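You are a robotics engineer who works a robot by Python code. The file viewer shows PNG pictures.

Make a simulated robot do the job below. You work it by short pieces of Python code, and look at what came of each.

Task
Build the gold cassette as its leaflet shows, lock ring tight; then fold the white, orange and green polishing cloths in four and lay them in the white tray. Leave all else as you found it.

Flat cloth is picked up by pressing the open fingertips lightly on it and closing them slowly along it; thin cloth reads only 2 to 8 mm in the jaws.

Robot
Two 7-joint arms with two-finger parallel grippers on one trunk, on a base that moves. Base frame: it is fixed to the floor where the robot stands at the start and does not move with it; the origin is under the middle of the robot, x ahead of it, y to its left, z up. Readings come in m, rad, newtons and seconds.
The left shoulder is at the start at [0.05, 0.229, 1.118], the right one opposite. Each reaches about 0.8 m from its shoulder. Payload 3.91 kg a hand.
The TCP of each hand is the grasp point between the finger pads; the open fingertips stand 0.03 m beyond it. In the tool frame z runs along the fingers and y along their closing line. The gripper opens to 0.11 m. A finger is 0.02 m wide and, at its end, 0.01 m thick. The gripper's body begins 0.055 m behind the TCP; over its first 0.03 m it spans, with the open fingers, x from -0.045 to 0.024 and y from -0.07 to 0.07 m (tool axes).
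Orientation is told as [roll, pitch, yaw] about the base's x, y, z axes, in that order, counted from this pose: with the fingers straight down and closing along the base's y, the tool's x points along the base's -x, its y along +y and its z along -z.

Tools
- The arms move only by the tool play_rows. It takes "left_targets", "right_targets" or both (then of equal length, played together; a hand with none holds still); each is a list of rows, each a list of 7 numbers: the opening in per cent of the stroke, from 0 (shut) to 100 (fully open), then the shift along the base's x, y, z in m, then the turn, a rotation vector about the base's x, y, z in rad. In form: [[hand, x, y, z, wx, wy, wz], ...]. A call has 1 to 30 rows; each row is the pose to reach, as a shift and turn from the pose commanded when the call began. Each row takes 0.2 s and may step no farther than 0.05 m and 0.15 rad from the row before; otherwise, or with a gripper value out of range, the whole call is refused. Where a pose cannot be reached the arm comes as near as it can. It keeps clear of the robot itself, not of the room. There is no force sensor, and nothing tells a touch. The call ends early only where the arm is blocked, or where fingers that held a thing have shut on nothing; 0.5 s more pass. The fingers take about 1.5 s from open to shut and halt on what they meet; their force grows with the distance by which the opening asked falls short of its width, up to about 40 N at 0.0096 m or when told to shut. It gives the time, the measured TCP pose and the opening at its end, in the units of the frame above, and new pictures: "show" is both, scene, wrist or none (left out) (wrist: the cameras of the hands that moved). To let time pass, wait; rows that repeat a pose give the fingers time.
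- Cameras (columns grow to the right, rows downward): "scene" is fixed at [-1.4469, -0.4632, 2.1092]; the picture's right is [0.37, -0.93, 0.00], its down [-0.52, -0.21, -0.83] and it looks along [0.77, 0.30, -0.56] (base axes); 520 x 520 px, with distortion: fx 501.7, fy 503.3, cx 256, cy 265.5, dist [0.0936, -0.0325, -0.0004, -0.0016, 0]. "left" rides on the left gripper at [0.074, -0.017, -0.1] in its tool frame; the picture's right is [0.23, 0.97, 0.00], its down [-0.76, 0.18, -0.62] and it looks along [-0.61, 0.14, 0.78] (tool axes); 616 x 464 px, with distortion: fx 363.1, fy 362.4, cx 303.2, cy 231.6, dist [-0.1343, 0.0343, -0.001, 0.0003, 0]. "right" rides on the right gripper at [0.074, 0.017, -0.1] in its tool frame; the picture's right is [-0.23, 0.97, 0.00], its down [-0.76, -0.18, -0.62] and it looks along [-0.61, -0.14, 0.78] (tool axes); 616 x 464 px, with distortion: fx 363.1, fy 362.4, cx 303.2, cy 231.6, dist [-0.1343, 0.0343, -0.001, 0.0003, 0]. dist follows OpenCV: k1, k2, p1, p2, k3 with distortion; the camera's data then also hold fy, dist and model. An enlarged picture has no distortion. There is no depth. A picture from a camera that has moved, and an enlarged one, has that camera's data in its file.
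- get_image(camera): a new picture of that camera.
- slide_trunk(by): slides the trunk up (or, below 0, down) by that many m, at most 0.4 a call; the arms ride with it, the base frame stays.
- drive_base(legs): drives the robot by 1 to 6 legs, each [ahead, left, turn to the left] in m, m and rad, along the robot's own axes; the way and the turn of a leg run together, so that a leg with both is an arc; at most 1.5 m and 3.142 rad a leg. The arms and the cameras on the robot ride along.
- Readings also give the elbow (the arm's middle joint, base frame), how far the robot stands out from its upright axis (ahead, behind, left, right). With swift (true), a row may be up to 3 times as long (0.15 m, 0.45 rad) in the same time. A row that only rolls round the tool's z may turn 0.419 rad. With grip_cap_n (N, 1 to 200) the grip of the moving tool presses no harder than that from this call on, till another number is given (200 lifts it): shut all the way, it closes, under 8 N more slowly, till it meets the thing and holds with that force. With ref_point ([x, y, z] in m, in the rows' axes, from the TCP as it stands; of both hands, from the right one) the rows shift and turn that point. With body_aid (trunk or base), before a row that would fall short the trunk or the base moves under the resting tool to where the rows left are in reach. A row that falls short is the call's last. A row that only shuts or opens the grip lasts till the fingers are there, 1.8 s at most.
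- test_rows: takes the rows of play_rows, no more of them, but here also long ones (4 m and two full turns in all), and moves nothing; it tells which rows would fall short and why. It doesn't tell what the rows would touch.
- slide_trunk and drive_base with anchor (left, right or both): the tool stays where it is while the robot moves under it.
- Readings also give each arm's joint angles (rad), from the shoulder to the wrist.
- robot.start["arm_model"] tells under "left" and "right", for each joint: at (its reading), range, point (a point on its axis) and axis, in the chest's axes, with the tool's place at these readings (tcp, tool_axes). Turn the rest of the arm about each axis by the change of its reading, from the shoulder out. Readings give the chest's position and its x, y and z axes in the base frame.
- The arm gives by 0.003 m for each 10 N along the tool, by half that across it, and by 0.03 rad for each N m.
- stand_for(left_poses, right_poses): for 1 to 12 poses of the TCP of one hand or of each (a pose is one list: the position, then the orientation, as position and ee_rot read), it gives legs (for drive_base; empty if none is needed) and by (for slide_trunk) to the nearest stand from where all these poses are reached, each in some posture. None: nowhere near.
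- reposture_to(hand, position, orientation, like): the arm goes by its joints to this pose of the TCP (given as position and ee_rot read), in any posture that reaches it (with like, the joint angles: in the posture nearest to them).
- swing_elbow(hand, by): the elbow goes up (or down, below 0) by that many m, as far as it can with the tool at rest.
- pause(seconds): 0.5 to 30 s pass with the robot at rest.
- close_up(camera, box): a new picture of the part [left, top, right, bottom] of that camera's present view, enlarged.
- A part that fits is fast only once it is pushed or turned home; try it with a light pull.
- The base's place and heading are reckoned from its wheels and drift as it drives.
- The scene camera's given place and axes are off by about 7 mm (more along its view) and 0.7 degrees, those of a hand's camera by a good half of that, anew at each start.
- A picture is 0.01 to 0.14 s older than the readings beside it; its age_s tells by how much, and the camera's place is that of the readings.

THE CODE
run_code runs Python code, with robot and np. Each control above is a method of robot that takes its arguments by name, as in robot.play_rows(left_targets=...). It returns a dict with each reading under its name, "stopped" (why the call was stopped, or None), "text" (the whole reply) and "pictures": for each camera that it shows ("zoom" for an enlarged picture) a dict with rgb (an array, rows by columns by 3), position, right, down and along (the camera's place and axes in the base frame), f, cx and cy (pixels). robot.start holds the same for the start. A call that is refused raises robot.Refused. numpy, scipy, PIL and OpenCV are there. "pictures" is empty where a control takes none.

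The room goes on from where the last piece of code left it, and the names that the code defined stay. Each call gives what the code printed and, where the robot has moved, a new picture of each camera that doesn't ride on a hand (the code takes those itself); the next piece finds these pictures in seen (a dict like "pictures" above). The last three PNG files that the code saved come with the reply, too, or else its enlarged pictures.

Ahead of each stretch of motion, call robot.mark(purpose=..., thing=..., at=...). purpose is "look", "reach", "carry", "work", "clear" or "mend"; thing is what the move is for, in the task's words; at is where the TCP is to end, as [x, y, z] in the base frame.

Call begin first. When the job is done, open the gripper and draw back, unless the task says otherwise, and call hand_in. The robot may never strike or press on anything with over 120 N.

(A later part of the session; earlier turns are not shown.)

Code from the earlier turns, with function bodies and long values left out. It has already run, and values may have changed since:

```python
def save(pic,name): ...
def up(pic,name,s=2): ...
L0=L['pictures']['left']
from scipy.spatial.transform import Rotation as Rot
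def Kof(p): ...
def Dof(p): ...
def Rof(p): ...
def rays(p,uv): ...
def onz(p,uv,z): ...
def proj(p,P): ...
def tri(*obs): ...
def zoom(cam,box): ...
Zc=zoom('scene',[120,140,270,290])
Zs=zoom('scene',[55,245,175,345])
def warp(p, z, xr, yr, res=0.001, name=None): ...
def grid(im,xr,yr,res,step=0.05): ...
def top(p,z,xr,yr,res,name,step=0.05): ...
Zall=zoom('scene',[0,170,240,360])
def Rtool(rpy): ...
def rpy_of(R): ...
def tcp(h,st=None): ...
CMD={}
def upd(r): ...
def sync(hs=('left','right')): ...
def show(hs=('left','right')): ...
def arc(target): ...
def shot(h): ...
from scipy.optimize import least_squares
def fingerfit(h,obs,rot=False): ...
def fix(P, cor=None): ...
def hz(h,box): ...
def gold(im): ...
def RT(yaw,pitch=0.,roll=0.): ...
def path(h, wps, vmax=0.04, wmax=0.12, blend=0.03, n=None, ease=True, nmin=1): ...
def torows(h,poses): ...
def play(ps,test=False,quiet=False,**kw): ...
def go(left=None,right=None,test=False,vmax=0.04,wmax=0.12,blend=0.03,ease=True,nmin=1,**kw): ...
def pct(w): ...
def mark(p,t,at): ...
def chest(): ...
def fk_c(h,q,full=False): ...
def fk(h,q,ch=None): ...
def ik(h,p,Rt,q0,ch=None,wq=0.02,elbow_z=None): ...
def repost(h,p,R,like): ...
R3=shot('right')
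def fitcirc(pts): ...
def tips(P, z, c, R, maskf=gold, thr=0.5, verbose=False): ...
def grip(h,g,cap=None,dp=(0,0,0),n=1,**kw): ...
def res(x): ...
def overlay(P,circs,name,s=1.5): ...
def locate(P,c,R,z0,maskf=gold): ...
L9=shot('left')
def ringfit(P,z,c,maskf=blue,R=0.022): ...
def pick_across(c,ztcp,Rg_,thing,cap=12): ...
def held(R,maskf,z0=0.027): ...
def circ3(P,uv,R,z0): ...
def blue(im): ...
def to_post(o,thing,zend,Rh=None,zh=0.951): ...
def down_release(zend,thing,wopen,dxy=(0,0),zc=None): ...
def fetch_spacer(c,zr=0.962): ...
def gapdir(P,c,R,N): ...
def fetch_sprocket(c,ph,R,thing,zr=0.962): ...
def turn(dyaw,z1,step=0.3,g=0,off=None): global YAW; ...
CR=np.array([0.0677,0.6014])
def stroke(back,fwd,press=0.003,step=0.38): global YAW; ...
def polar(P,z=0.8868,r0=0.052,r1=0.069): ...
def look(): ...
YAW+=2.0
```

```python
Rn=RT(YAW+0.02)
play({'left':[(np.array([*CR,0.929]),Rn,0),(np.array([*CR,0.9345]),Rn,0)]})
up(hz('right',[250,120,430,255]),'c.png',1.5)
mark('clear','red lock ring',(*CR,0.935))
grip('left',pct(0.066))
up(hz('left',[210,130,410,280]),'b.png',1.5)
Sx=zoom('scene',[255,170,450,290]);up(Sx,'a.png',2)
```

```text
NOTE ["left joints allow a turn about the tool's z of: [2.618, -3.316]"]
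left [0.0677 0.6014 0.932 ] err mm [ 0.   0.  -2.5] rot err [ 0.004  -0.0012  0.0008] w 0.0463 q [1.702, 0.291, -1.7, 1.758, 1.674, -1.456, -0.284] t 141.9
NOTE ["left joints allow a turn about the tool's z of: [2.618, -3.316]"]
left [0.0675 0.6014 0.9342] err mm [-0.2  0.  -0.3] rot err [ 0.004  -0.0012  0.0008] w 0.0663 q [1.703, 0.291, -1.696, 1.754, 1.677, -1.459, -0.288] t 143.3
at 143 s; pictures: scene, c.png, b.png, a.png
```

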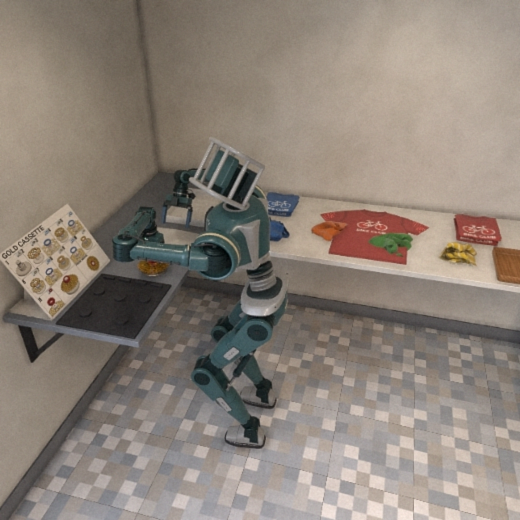

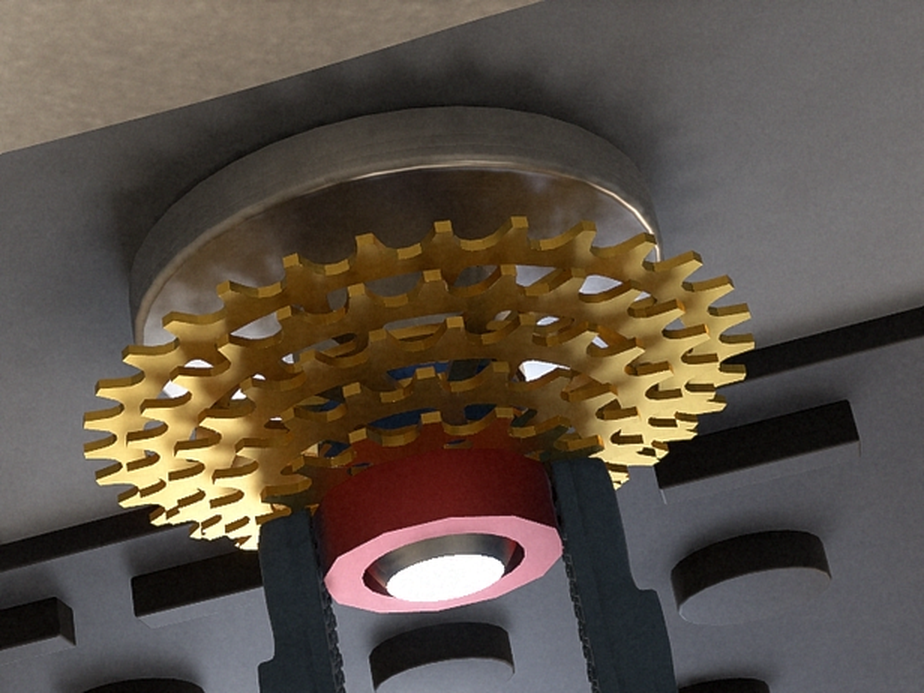

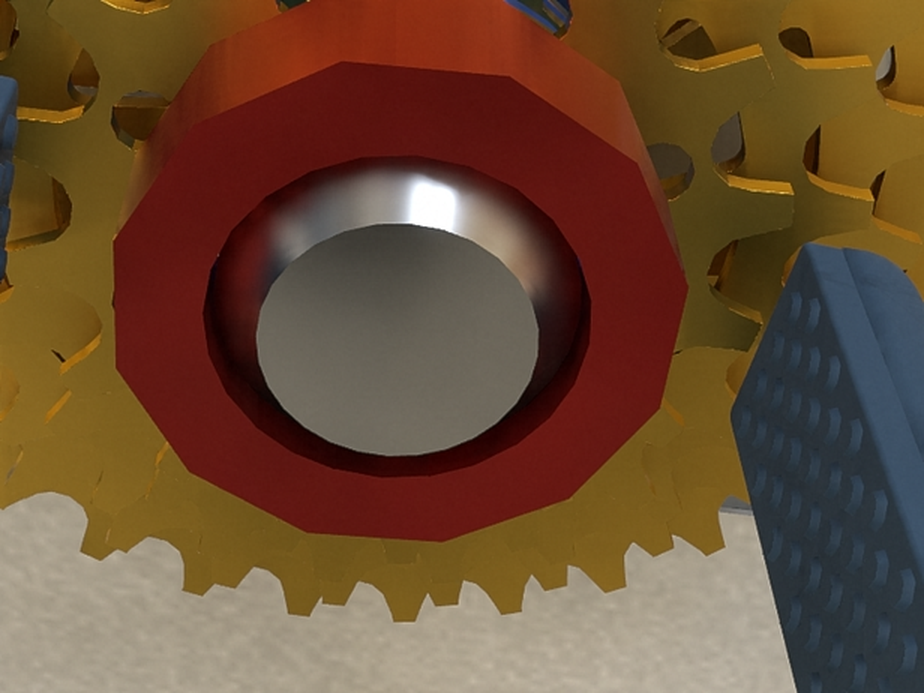

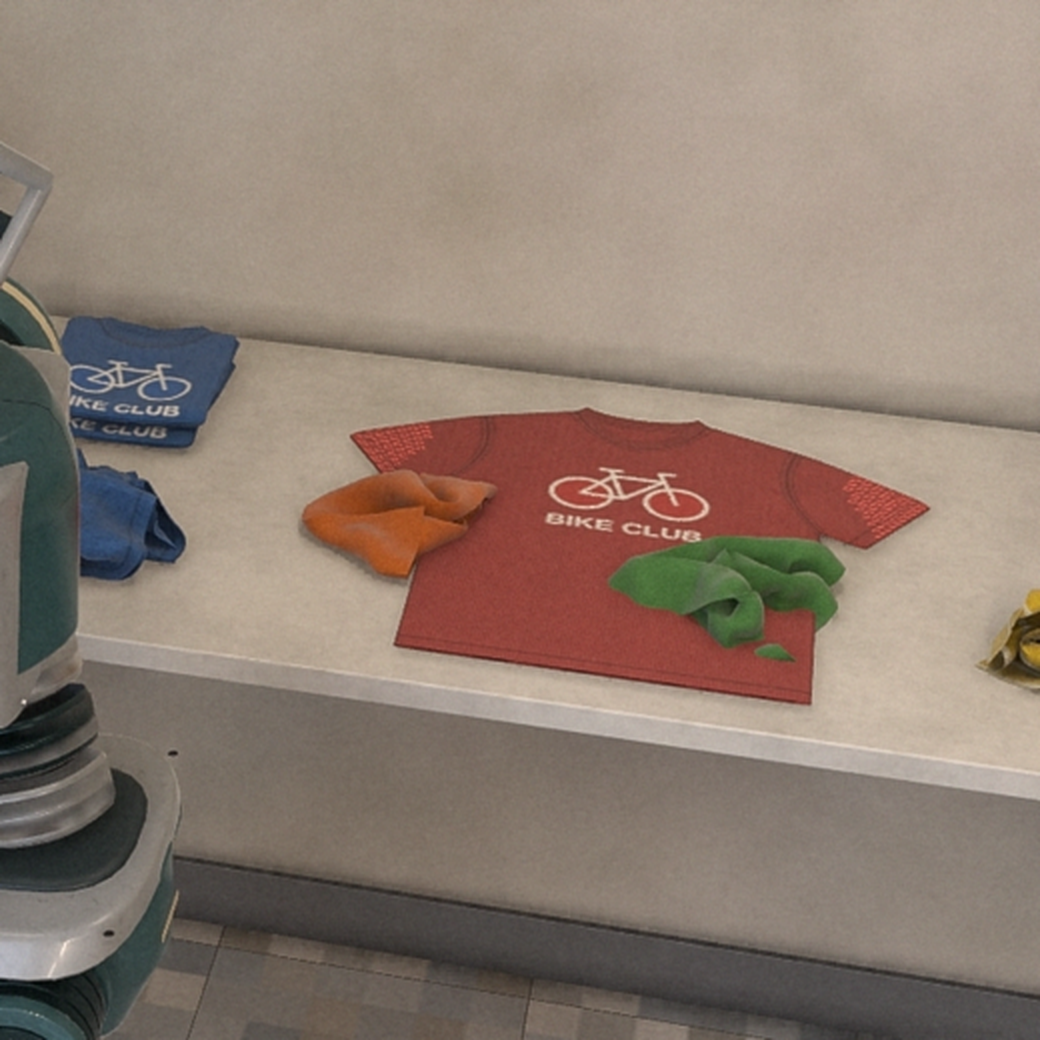

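```python
# scene camera correction from parts seen by the hand camera
pts3=np.array([(-0.2918,0.6876,0.8677),(-0.2757,0.5322,0.8677),(-0.1375,0.5165,0.8677),(-0.1595,0.6195,0.8677),(-0.1564,0.7195,0.8677),(0.033,0.7502,0.860),(0.0677,0.6016,0.918)])
uvs=[proj(Zs,np.array(p)) for p in [(-0.2953,0.6965,0.877),(-0.2788,0.5415,0.877),(-0.1414,0.5261,0.877),(-0.163,0.6294,0.877),(-0.1599,0.7291,0.877)]]+[np.array((559,257))/2,np.array((841,186))/2]
def sfix(P,x=None):
    x=SC if x is None else x
    Q=dict(P);M=Rot.from_rotvec(x[3:]).as_matrix()@Rof(P);Q['position']=np.asarray(P['position'])+x[:3];Q.update(right=M[:,0],down=M[:,1],along=M[:,2]);return Q
Snow=zoom('scene',[140,170,240,270]);up(Snow,'c.png',2)
def res(x): return np.r_[((proj(sfix(Zs,x),pts3)-np.array(uvs))/1.0).ravel(),x[:3]/0.007,x[3:]/0.012]
s=least_squares(res,np.zeros(6),x_scale=0.001);SC=s.x;print(SC,s.fun.round(1))
ZT=0.846
print('white corners scene',onz(sfix(Zc),np.array([(54,805),(240,601),(607,656),(457,876)])/2,ZT+0.003))
print('L0',onz(fix({**L0,'hand':'left','tcp':tcp('left',robot.start)}),np.array([(585,160)])/1.5,ZT+0.003),'R3',onz(fix(R3),np.array([(232,274),(668,146)])/1.5,ZT+0.003),'L9',onz(fix(L9),np.array([(326,443)])/1.5,ZT+0.003))
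for z in (0.875,0.885): print('tray top',z,onz(sfix(Zc),np.array([(303,516),(737,367),(500,333)])/2,z),onz(fix({**L0,'hand':'left','tcp':tcp('left',robot.start)}),np.array([(888,318),(612,285),(523,500)])/1.5,z))
print('tray bottom',onz(sfix(Zc),np.array([(306,563),(738,408)])/2,ZT))
top(sfix(Sx),0.825,(0.35,1.15),(-0.75,0.45),0.001,'a.png',0.1)
top(sfix(Zall),0.849,(0.0,1.0),(0.35,1.1),0.001,'b.png',0.05)
```

```text
[ 0.0044 -0.0047 -0.0016 -0.0052  0.0009  0.0008] [-0.2 -0.6 -0.1  0.5  0.7  0.1  0.8 -0.   0.5 -0.6 -1.2  0.4 -0.4  0.2  0.6 -0.7 -0.2 -0.4  0.1  0.1]
white corners scene [[0.1196 0.7686 0.849 ]
 [0.3949 0.7946 0.849 ]
 [0.4247 0.5181 0.849 ]
 [0.1455 0.4865 0.849 ]]
L0 [[0.4198 0.516  0.849 ]] R3 [[0.1085 0.7793 0.849 ]
 [0.138  0.4905 0.849 ]] L9 [[0.1226 0.7652 0.849 ]]
tray top 0.875 [[0.4813 0.7905 0.875 ]
 [0.822  0.5982 0.875 ]
 [0.806  0.799  0.875 ]] [[0.4637 0.7848 0.875 ]
 [0.4908 0.5583 0.875 ]
 [0.7399 0.5738 0.875 ]]
tray top 0.885 [[0.4657 0.7803 0.885 ]
 [0.8036 0.5895 0.885 ]
 [0.7878 0.7887 0.885 ]] [[0.4593 0.7731 0.885 ]
 [0.4856 0.5536 0.885 ]
 [0.7269 0.5686 0.885 ]]
tray bottom [[0.4653 0.7819 0.846 ]
 [0.8096 0.5926 0.846 ]]
at 143 s; pictures: c.png, a.png, b.png
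```

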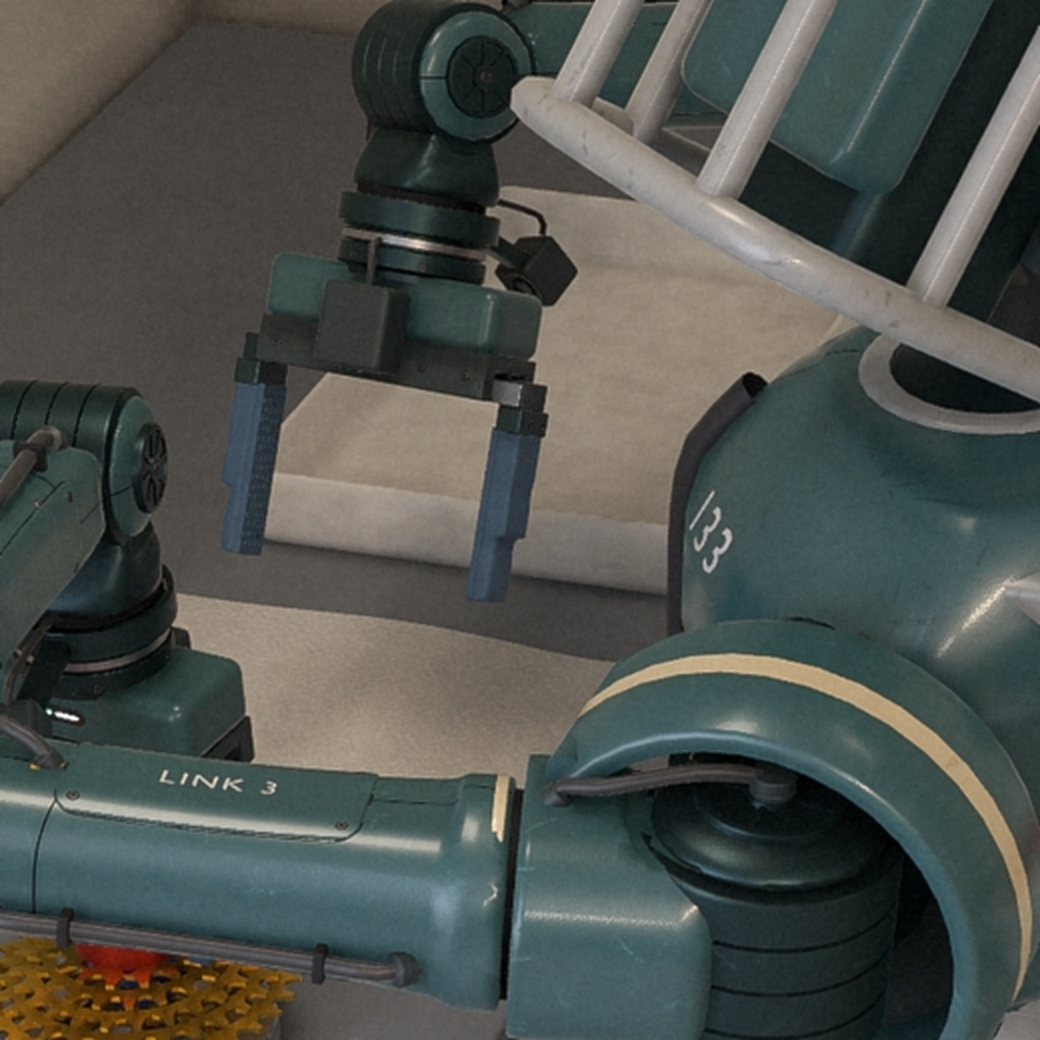

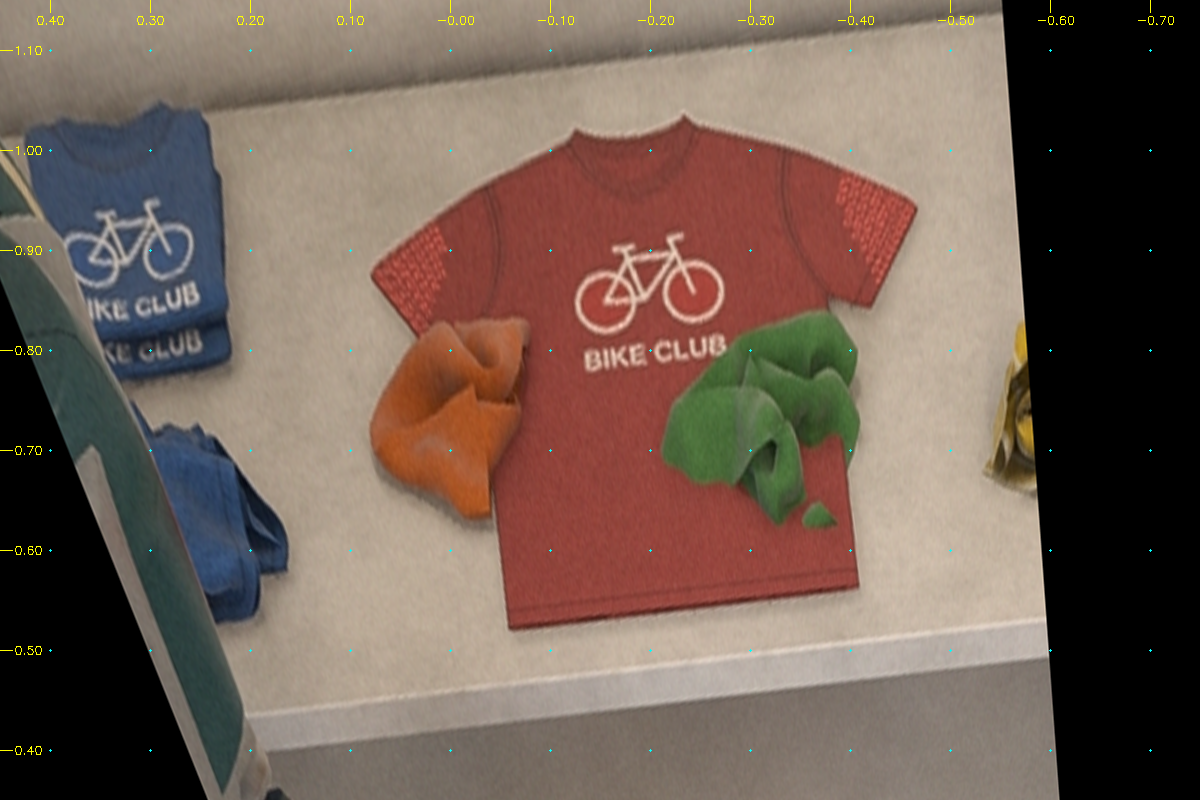

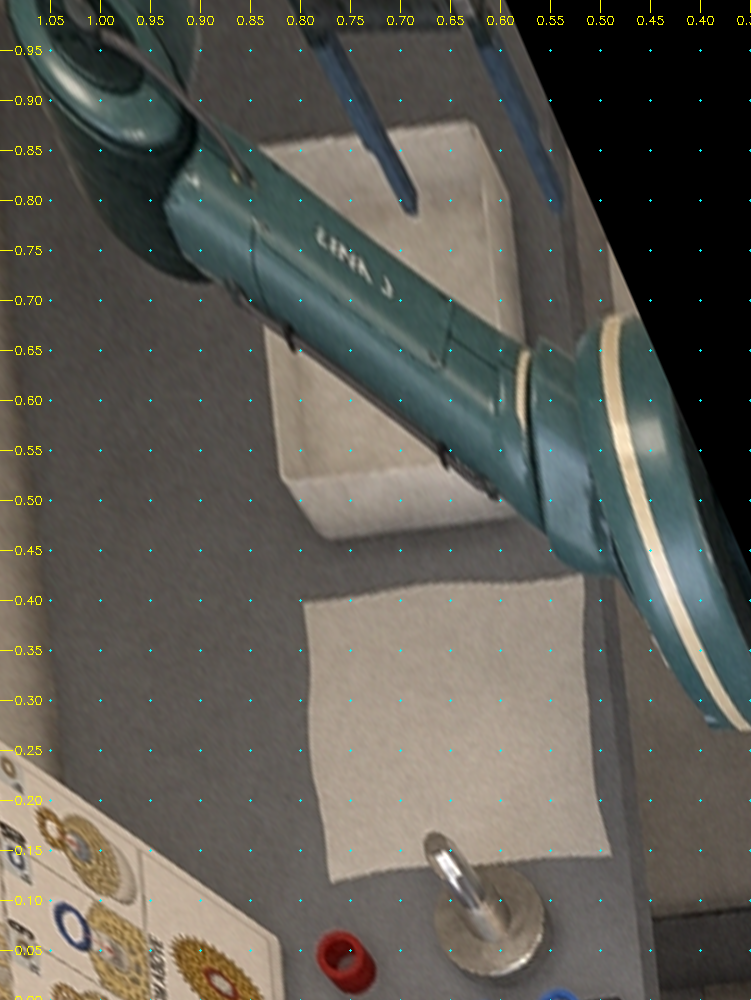

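```python
ang=np.radians(5.7);U=np.array([np.cos(ang),np.sin(ang),0]);V=np.array([-np.sin(ang),np.cos(ang),0]);UP=np.array([0,0,1.])
RLf=RT(ang);RRf=RT(np.pi+ang)
pl=np.array([0.160,0.6302,0.0]);pr=np.array([0.383,0.654,0.0])
g45=pct(0.046)
pc=CMD['left'][0]
wl=[(pc+[0,0,0.035],None),(pl+[-0.02,-0.005,0.972],RLf,g45),(pl+[0,0,0.94],RLf),(pl+[0,0,0.8815],RLf)]
wr=[(pr+[-0.02,-0.01,0.95],RRf,g45),(pr+[0,0,0.915],RRf),(pr+[0,0,0.8845],RRf)]
go(wl,wr,test=True)
mark('reach','white polishing cloth',pl+[0,0,0.878])
go(wl,wr,vmax=0.028,blend=0.012)
La=shot('left');Ra=shot('right');up(La,'a.png',1.5);up(Ra,'b.png',1.5)
```

```text
every row is in reach
NOTE ["left joints allow a turn about the tool's z of: [2.793, -3.142]", "right joints allow a turn about the tool's z of: [3.84, -2.094]"]
left [0.1601 0.63   0.881 ] err mm [ 0.1 -0.2 -0.5] rot err [ 0.0022 -0.0018 -0.0015] w 0.0458 q [1.604, -0.035, -1.766, 1.393, 1.639, -1.381, -0.178] t 145.5
right [0.3837 0.6536 0.8842] err mm [ 0.7 -0.4 -0.3] rot err [ 0.0039  0.0014 -0.0019] w 0.0465 q [1.19, 1.155, -1.255, 1.927, 1.415, -1.587, -0.796] t 145.5
at 146 s; pictures: scene, a.png, b.png
```

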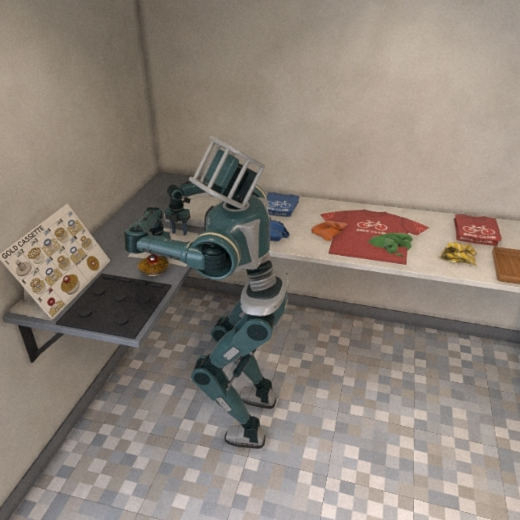

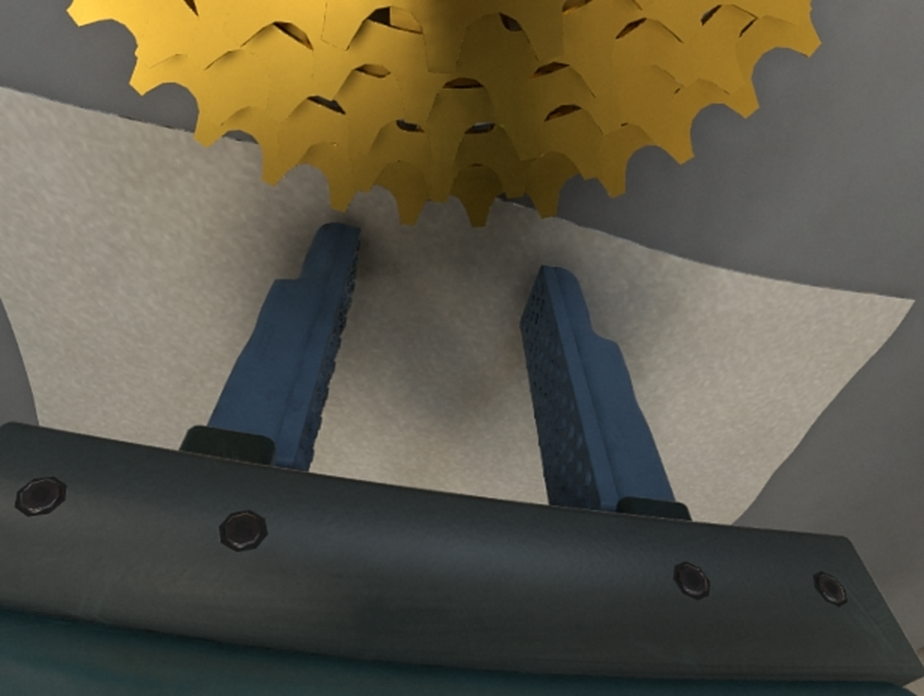

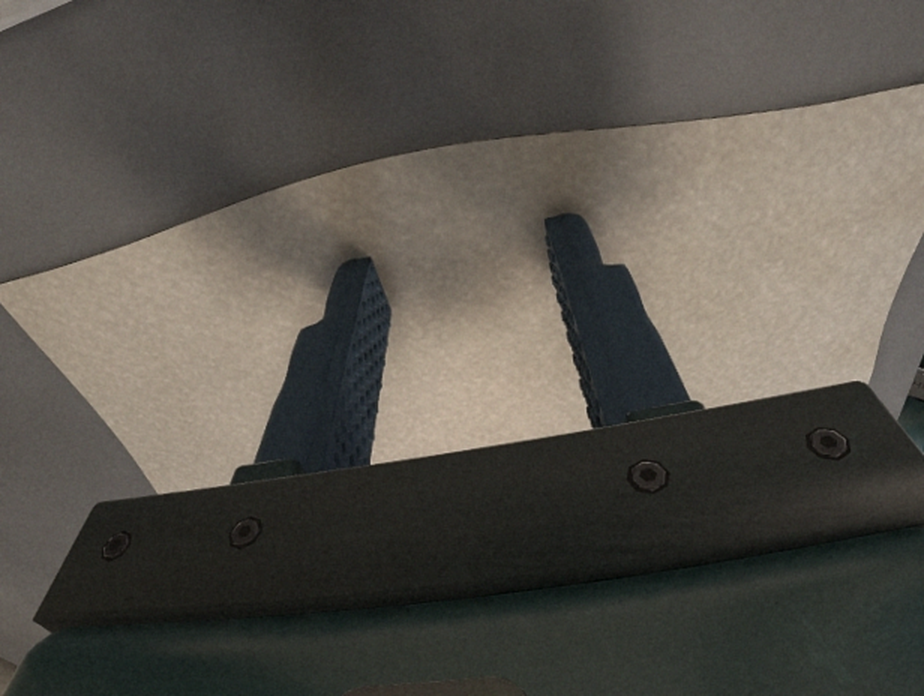

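```python
for h,P,uv in (('left',La,[(913,299),(0,305),(38,422),(735,524)]),('right',Ra,[(-6,287),(158,494),(870,385),(922,232)])):
    Q=onz(fix(P),np.array(uv)/1.5,0.848);print(h,(Q-tcp(h)[0])@np.array([U,V]).T)
go([(pl+[0,0,0.8755],None)],[(pr+[0,0,0.8775],None)],vmax=0.004)
La=shot('left');Ra=shot('right');up(La,'a.png',1.5);up(Ra,'b.png',1.5)
```

```text
left [[-0.0244  0.14  ]
 [ 0.0396 -0.1306]
 [ 0.093  -0.1324]
 [ 0.0937  0.1486]]
right [[ 0.0265  0.1509]
 [-0.0835  0.158 ]
 [-0.0864 -0.1356]
 [-0.0222 -0.1367]]
NOTE ["left joints allow a turn about the tool's z of: [2.793, -3.142]", "right joints allow a turn about the tool's z of: [3.84, -2.094]"]
left [0.1598 0.6293 0.8777] err mm [-0.2 -0.9  2.2] rot err [ 0.0043 -0.0026 -0.0015] w 0.0458 q [1.597, -0.037, -1.77, 1.391, 1.632, -1.375, -0.178] t 146.4
right [0.3836 0.6534 0.8838] err mm [ 0.6 -0.6  6.3] rot err [ 0.007   0.0007 -0.0039] w 0.0465 q [1.187, 1.154, -1.255, 1.925, 1.41, -1.583, -0.796] t 146.4
at 146 s; pictures: scene, a.png, b.png
```

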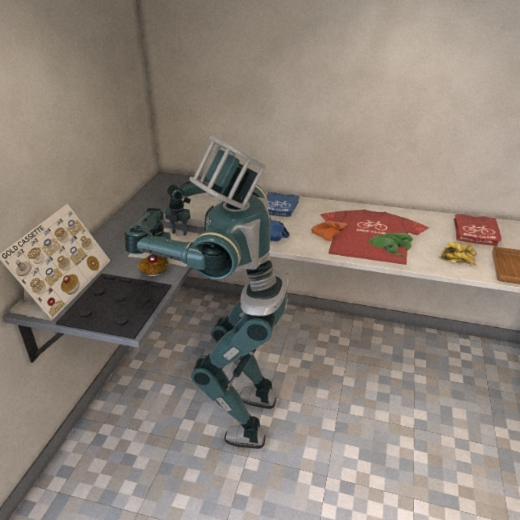

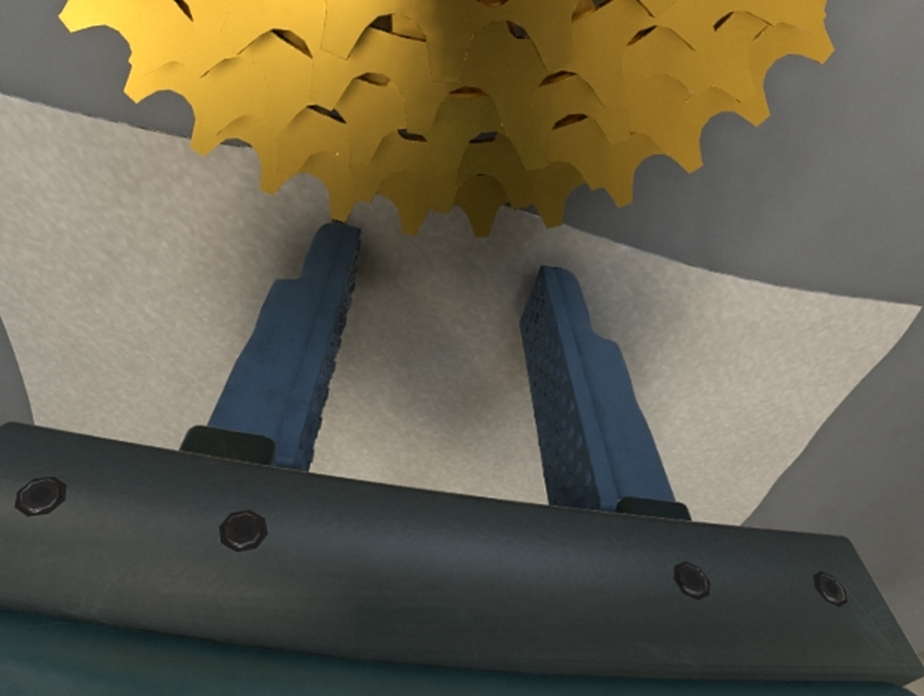

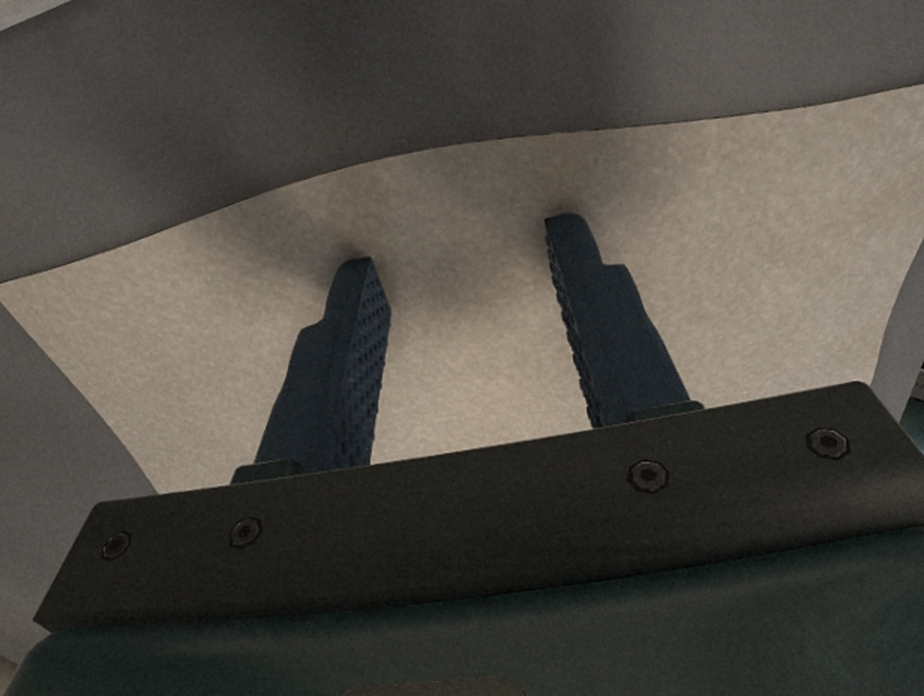

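```python
ZC={'left':0.8777,'right':0.8838}
pl=pl+0.004*V;pr=pr+0.006*V
def pinchrows(h,p,Rm,z,w0,n=8):
    return [(np.array([p[0],p[1],z]),Rm,pct(w0*(1-(i+1)/n))) for i in range(n)]
mark('work','white polishing cloth',pl+[0,0,0.877])
ps={}
for h,p,Rm in (('left',pl,RLf),('right',pr,RRf)):
    c=CMD[h][0];z=ZC[h]
    ps[h]=[(np.array([c[0],c[1],z+0.003]),Rm,g45),(np.array([p[0],p[1],z+0.004]),Rm,g45),(np.array([p[0],p[1],z+0.001]),Rm,g45),(np.array([p[0],p[1],z-0.0015]),Rm,g45),(np.array([p[0],p[1],z-0.0015]),Rm,g45)]+pinchrows(h,p,Rm,z-0.0015,0.046)
play(ps)
La=shot('left');Ra=shot('right');up(La,'a.png',1.5);up(Ra,'b.png',1.5)
```

```text
NOTE ["left joints allow a turn about the tool's z of: [2.793, -3.142]", "right joints allow a turn about the tool's z of: [3.84, -2.094]"]
left [0.1602 0.6335 0.8776] err mm [ 0.5973 -0.6802  1.4   ] rot err [ 0.0054 -0.0035  0.0005] w 0.0023 q [1.592, -0.04, -1.765, 1.374, 1.627, -1.382, -0.19] t 164.8
right [0.3812 0.6591 0.8862] err mm [-1.2041 -0.8703  3.9   ] rot err [0.009  0.0009 0.0011] w 0.0027 q [1.192, 1.136, -1.248, 1.908, 1.41, -1.593, -0.803] t 164.8
at 165 s; pictures: scene, a.png, b.png
```

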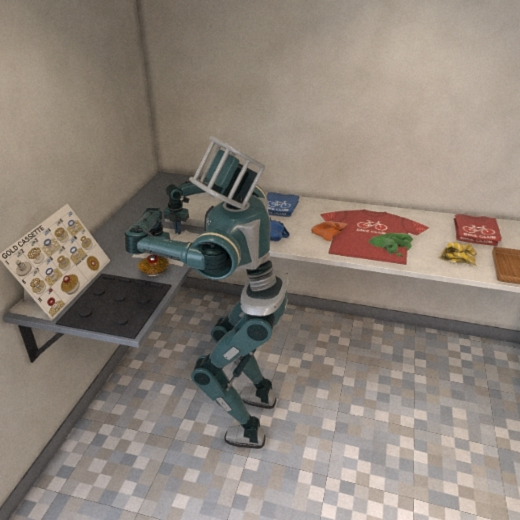

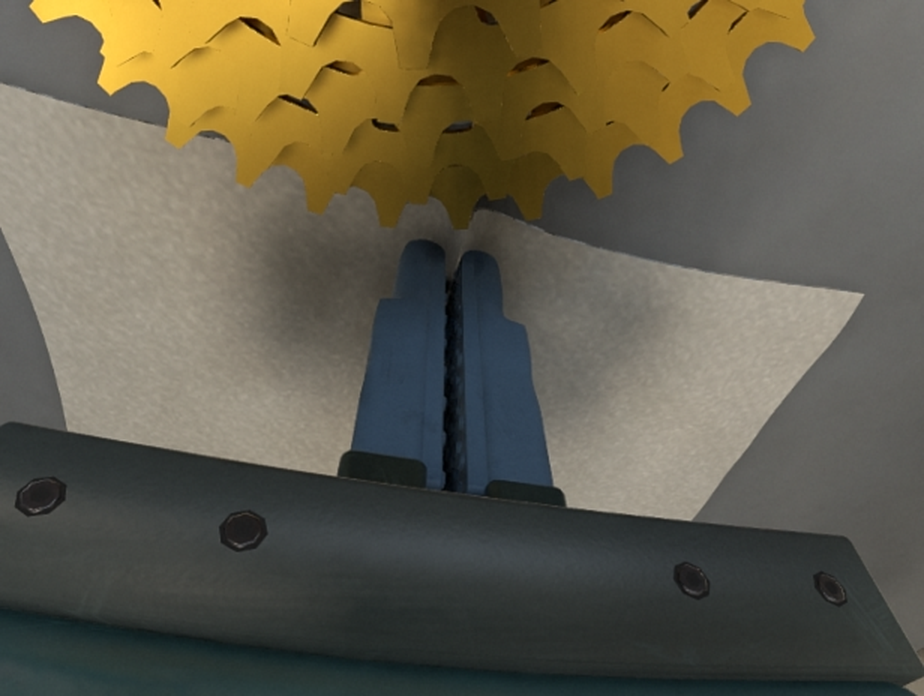

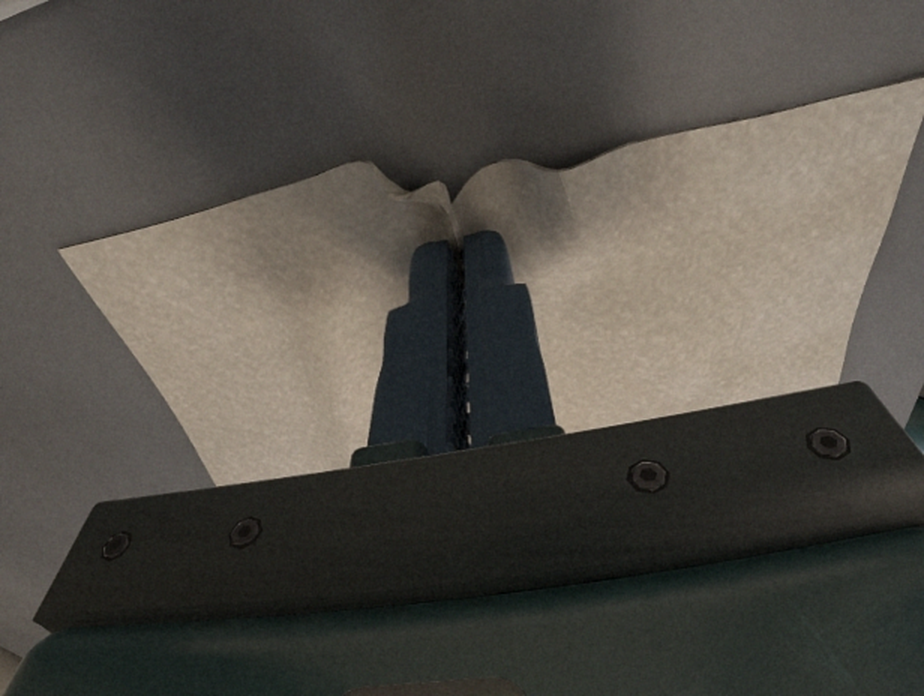

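```python
mark('work','white polishing cloth',pl+[0.02,0.02,0.93])
d=np.array([0.014,0.003,0.035])
go([(CMD['left'][0]+d,None)],[(CMD['right'][0]+d,None)],vmax=0.012)
La=shot('left');Ra=shot('right');up(La,'a.png',1.5);up(Ra,'b.png',1.5);up(hz('right',[230,100,390,220]),'c.png',1.5)
```

```text
NOTE ["left joints allow a turn about the tool's z of: [2.793, -3.491]", "right joints allow a turn about the tool's z of: [3.84, -2.094]"]
left [0.1738 0.6365 0.9113] err mm [ 0.1973 -0.6802  0.1   ] rot err [ 0.0052 -0.0015  0.0005] w 0.0023 q [1.637, -0.077, -1.709, 1.333, 1.665, -1.443, -0.197] t 166.2
right [0.3964 0.6631 0.9178] err mm [-0.0041  0.1297  0.5   ] rot err [0.0028 0.0023 0.0001] w 0.0023 q [1.241, 1.164, -1.204, 1.892, 1.466, -1.667, -0.846] t 166.2
at 166 s; pictures: scene, a.png, b.png, c.png
```

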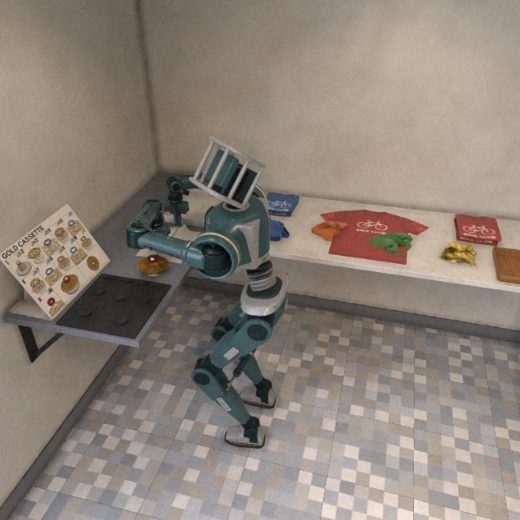

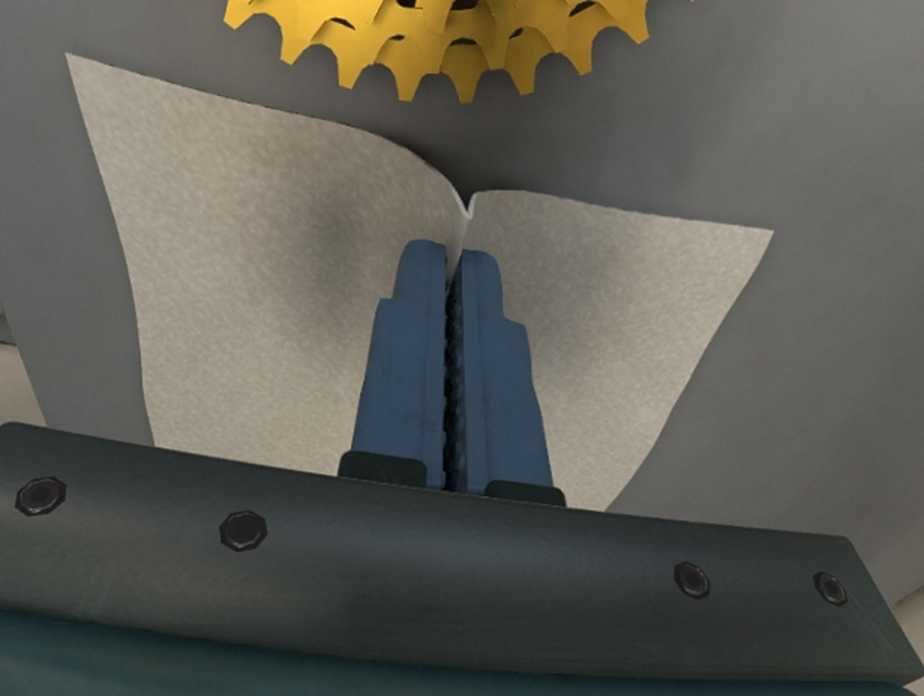

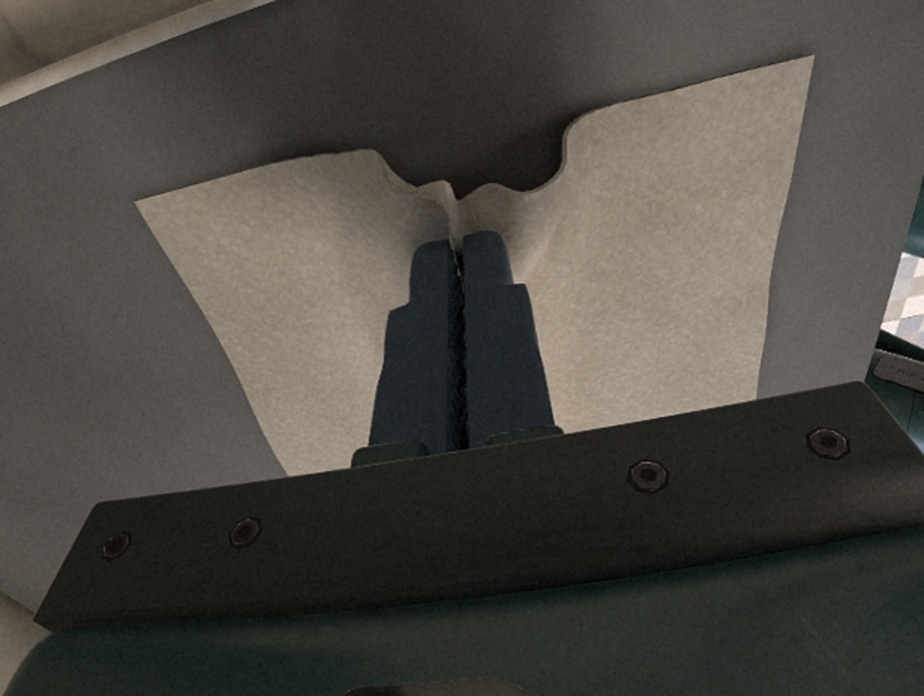

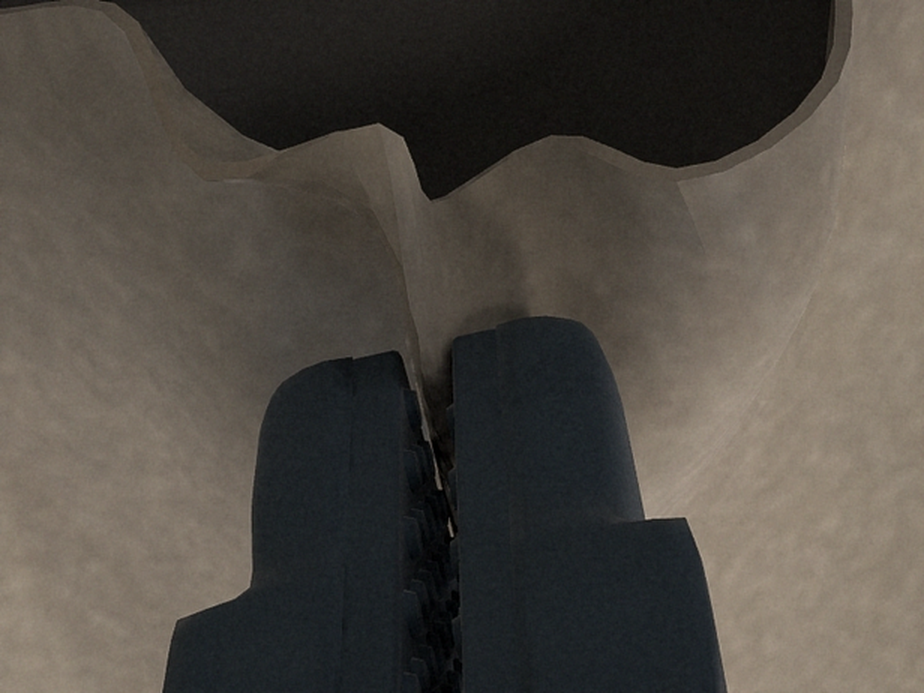

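```python
bl=pl+0.025*U;br=pr+0.025*U
def both(offs,**kw):
    # offs: list of (dv, dz above contact, tilt, grip)
    W={}
    for h,b,Rm in (('left',bl,RLf),('right',br,RRf)):
        W[h]=[(b+o[0]*V+[0,0,ZC[h]+o[1]],Rot.from_rotvec(U*(o[2] if len(o)>2 else 0)).as_matrix()@Rm,o[3] if len(o)>3 else None) for o in offs]
    return go(W['left'],W['right'],**kw)
mark('work','white polishing cloth',bl+[0,0.07,1.035])
both([(0.005,0.09),(0.02,0.145),(0.06,0.16)],vmax=0.022,blend=0.02)
La=shot('left');Ra=shot('right');up(La,'a.png',1.5);up(Ra,'b.png',1.5);up(zoom('scene',[120,180,220,280]),'c.png',1.5)
```

```text
NOTE ["left joints allow a turn about the tool's z of: [2.443, -3.491]", "right joints allow a turn about the tool's z of: [3.84, -1.92]"]
left [0.1786 0.696  1.0378] err mm [ 0.0801 -0.3666  0.1   ] rot err [ 0.      0.     -0.0005] w 0.0023 q [1.827, -0.22, -1.588, 0.887, 1.812, -1.672, -0.48] t 168.5
right [0.401  0.7219 1.0441] err mm [-0.3213 -0.2567  0.3   ] rot err [0.0036 0.0044 0.0021] w 0.0023 q [1.648, 0.995, -1.307, 1.553, 1.609, -1.894, -0.976] t 168.5
at 170 s; pictures: scene, a.png, b.png, c.png
```

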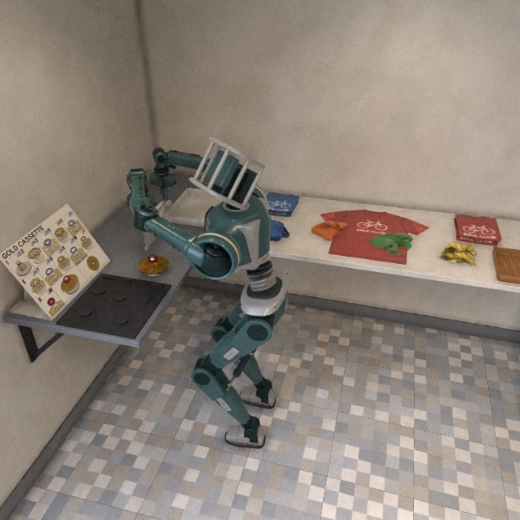

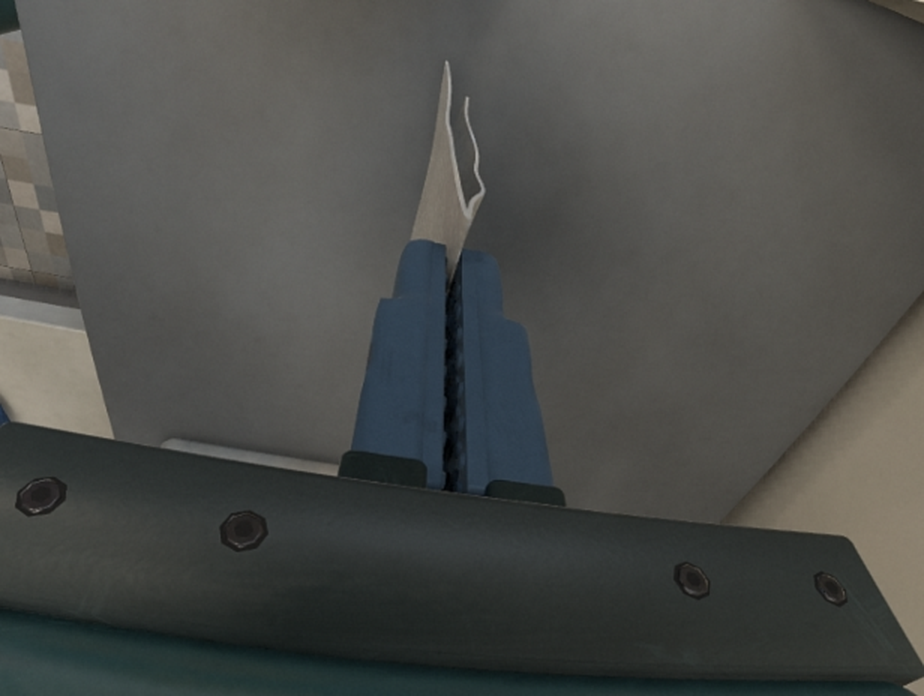

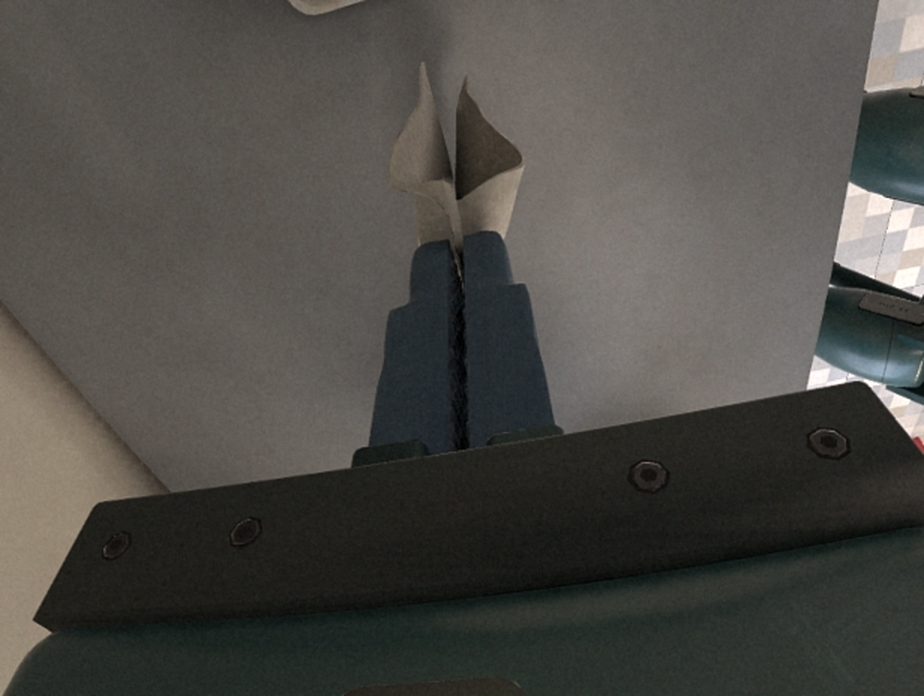

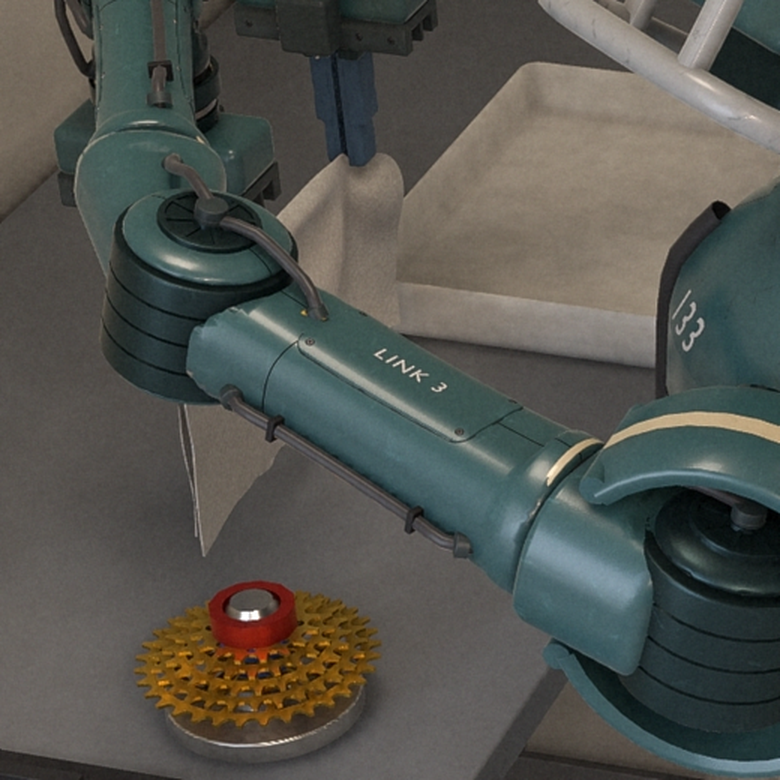

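```python
seq=[(0.045,0.138,0.03),(-0.02,0.07,0.18),(-0.075,0.022,0.3),(-0.098,0.010,0.3)]
both(seq,test=True)
mark('work','white polishing cloth',bl-0.098*V+[0,0,0.888])
both(seq,vmax=0.02,blend=0.015)
La=shot('left');Ra=shot('right');up(La,'a.png',1.5);up(Ra,'b.png',1.5);up(zoom('scene',[120,190,220,290]),'c.png',1.5)
```

```text
every row is in reach
NOTE ["left joints allow a turn about the tool's z of: [3.316, -2.967]", "right joints allow a turn about the tool's z of: [3.665, -2.269]"]
left [0.1948 0.5386 0.8872] err mm [ 0.5876 -0.5478 -0.5   ] rot err [-0.0029 -0.0013 -0.0035] w 0.0023 q [1.735, -0.148, -1.838, 1.803, 1.377, -1.353, 0.391] t 173.2
right [0.4167 0.5647 0.8941] err mm [-0.3138 -0.2379  0.3   ] rot err [-0.0021  0.0008 -0.0009] w 0.0023 q [1.253, 1.623, -1.44, 2.435, 1.204, -1.243, -0.668] t 173.2
at 173 s; pictures: scene, a.png, b.png, c.png
```

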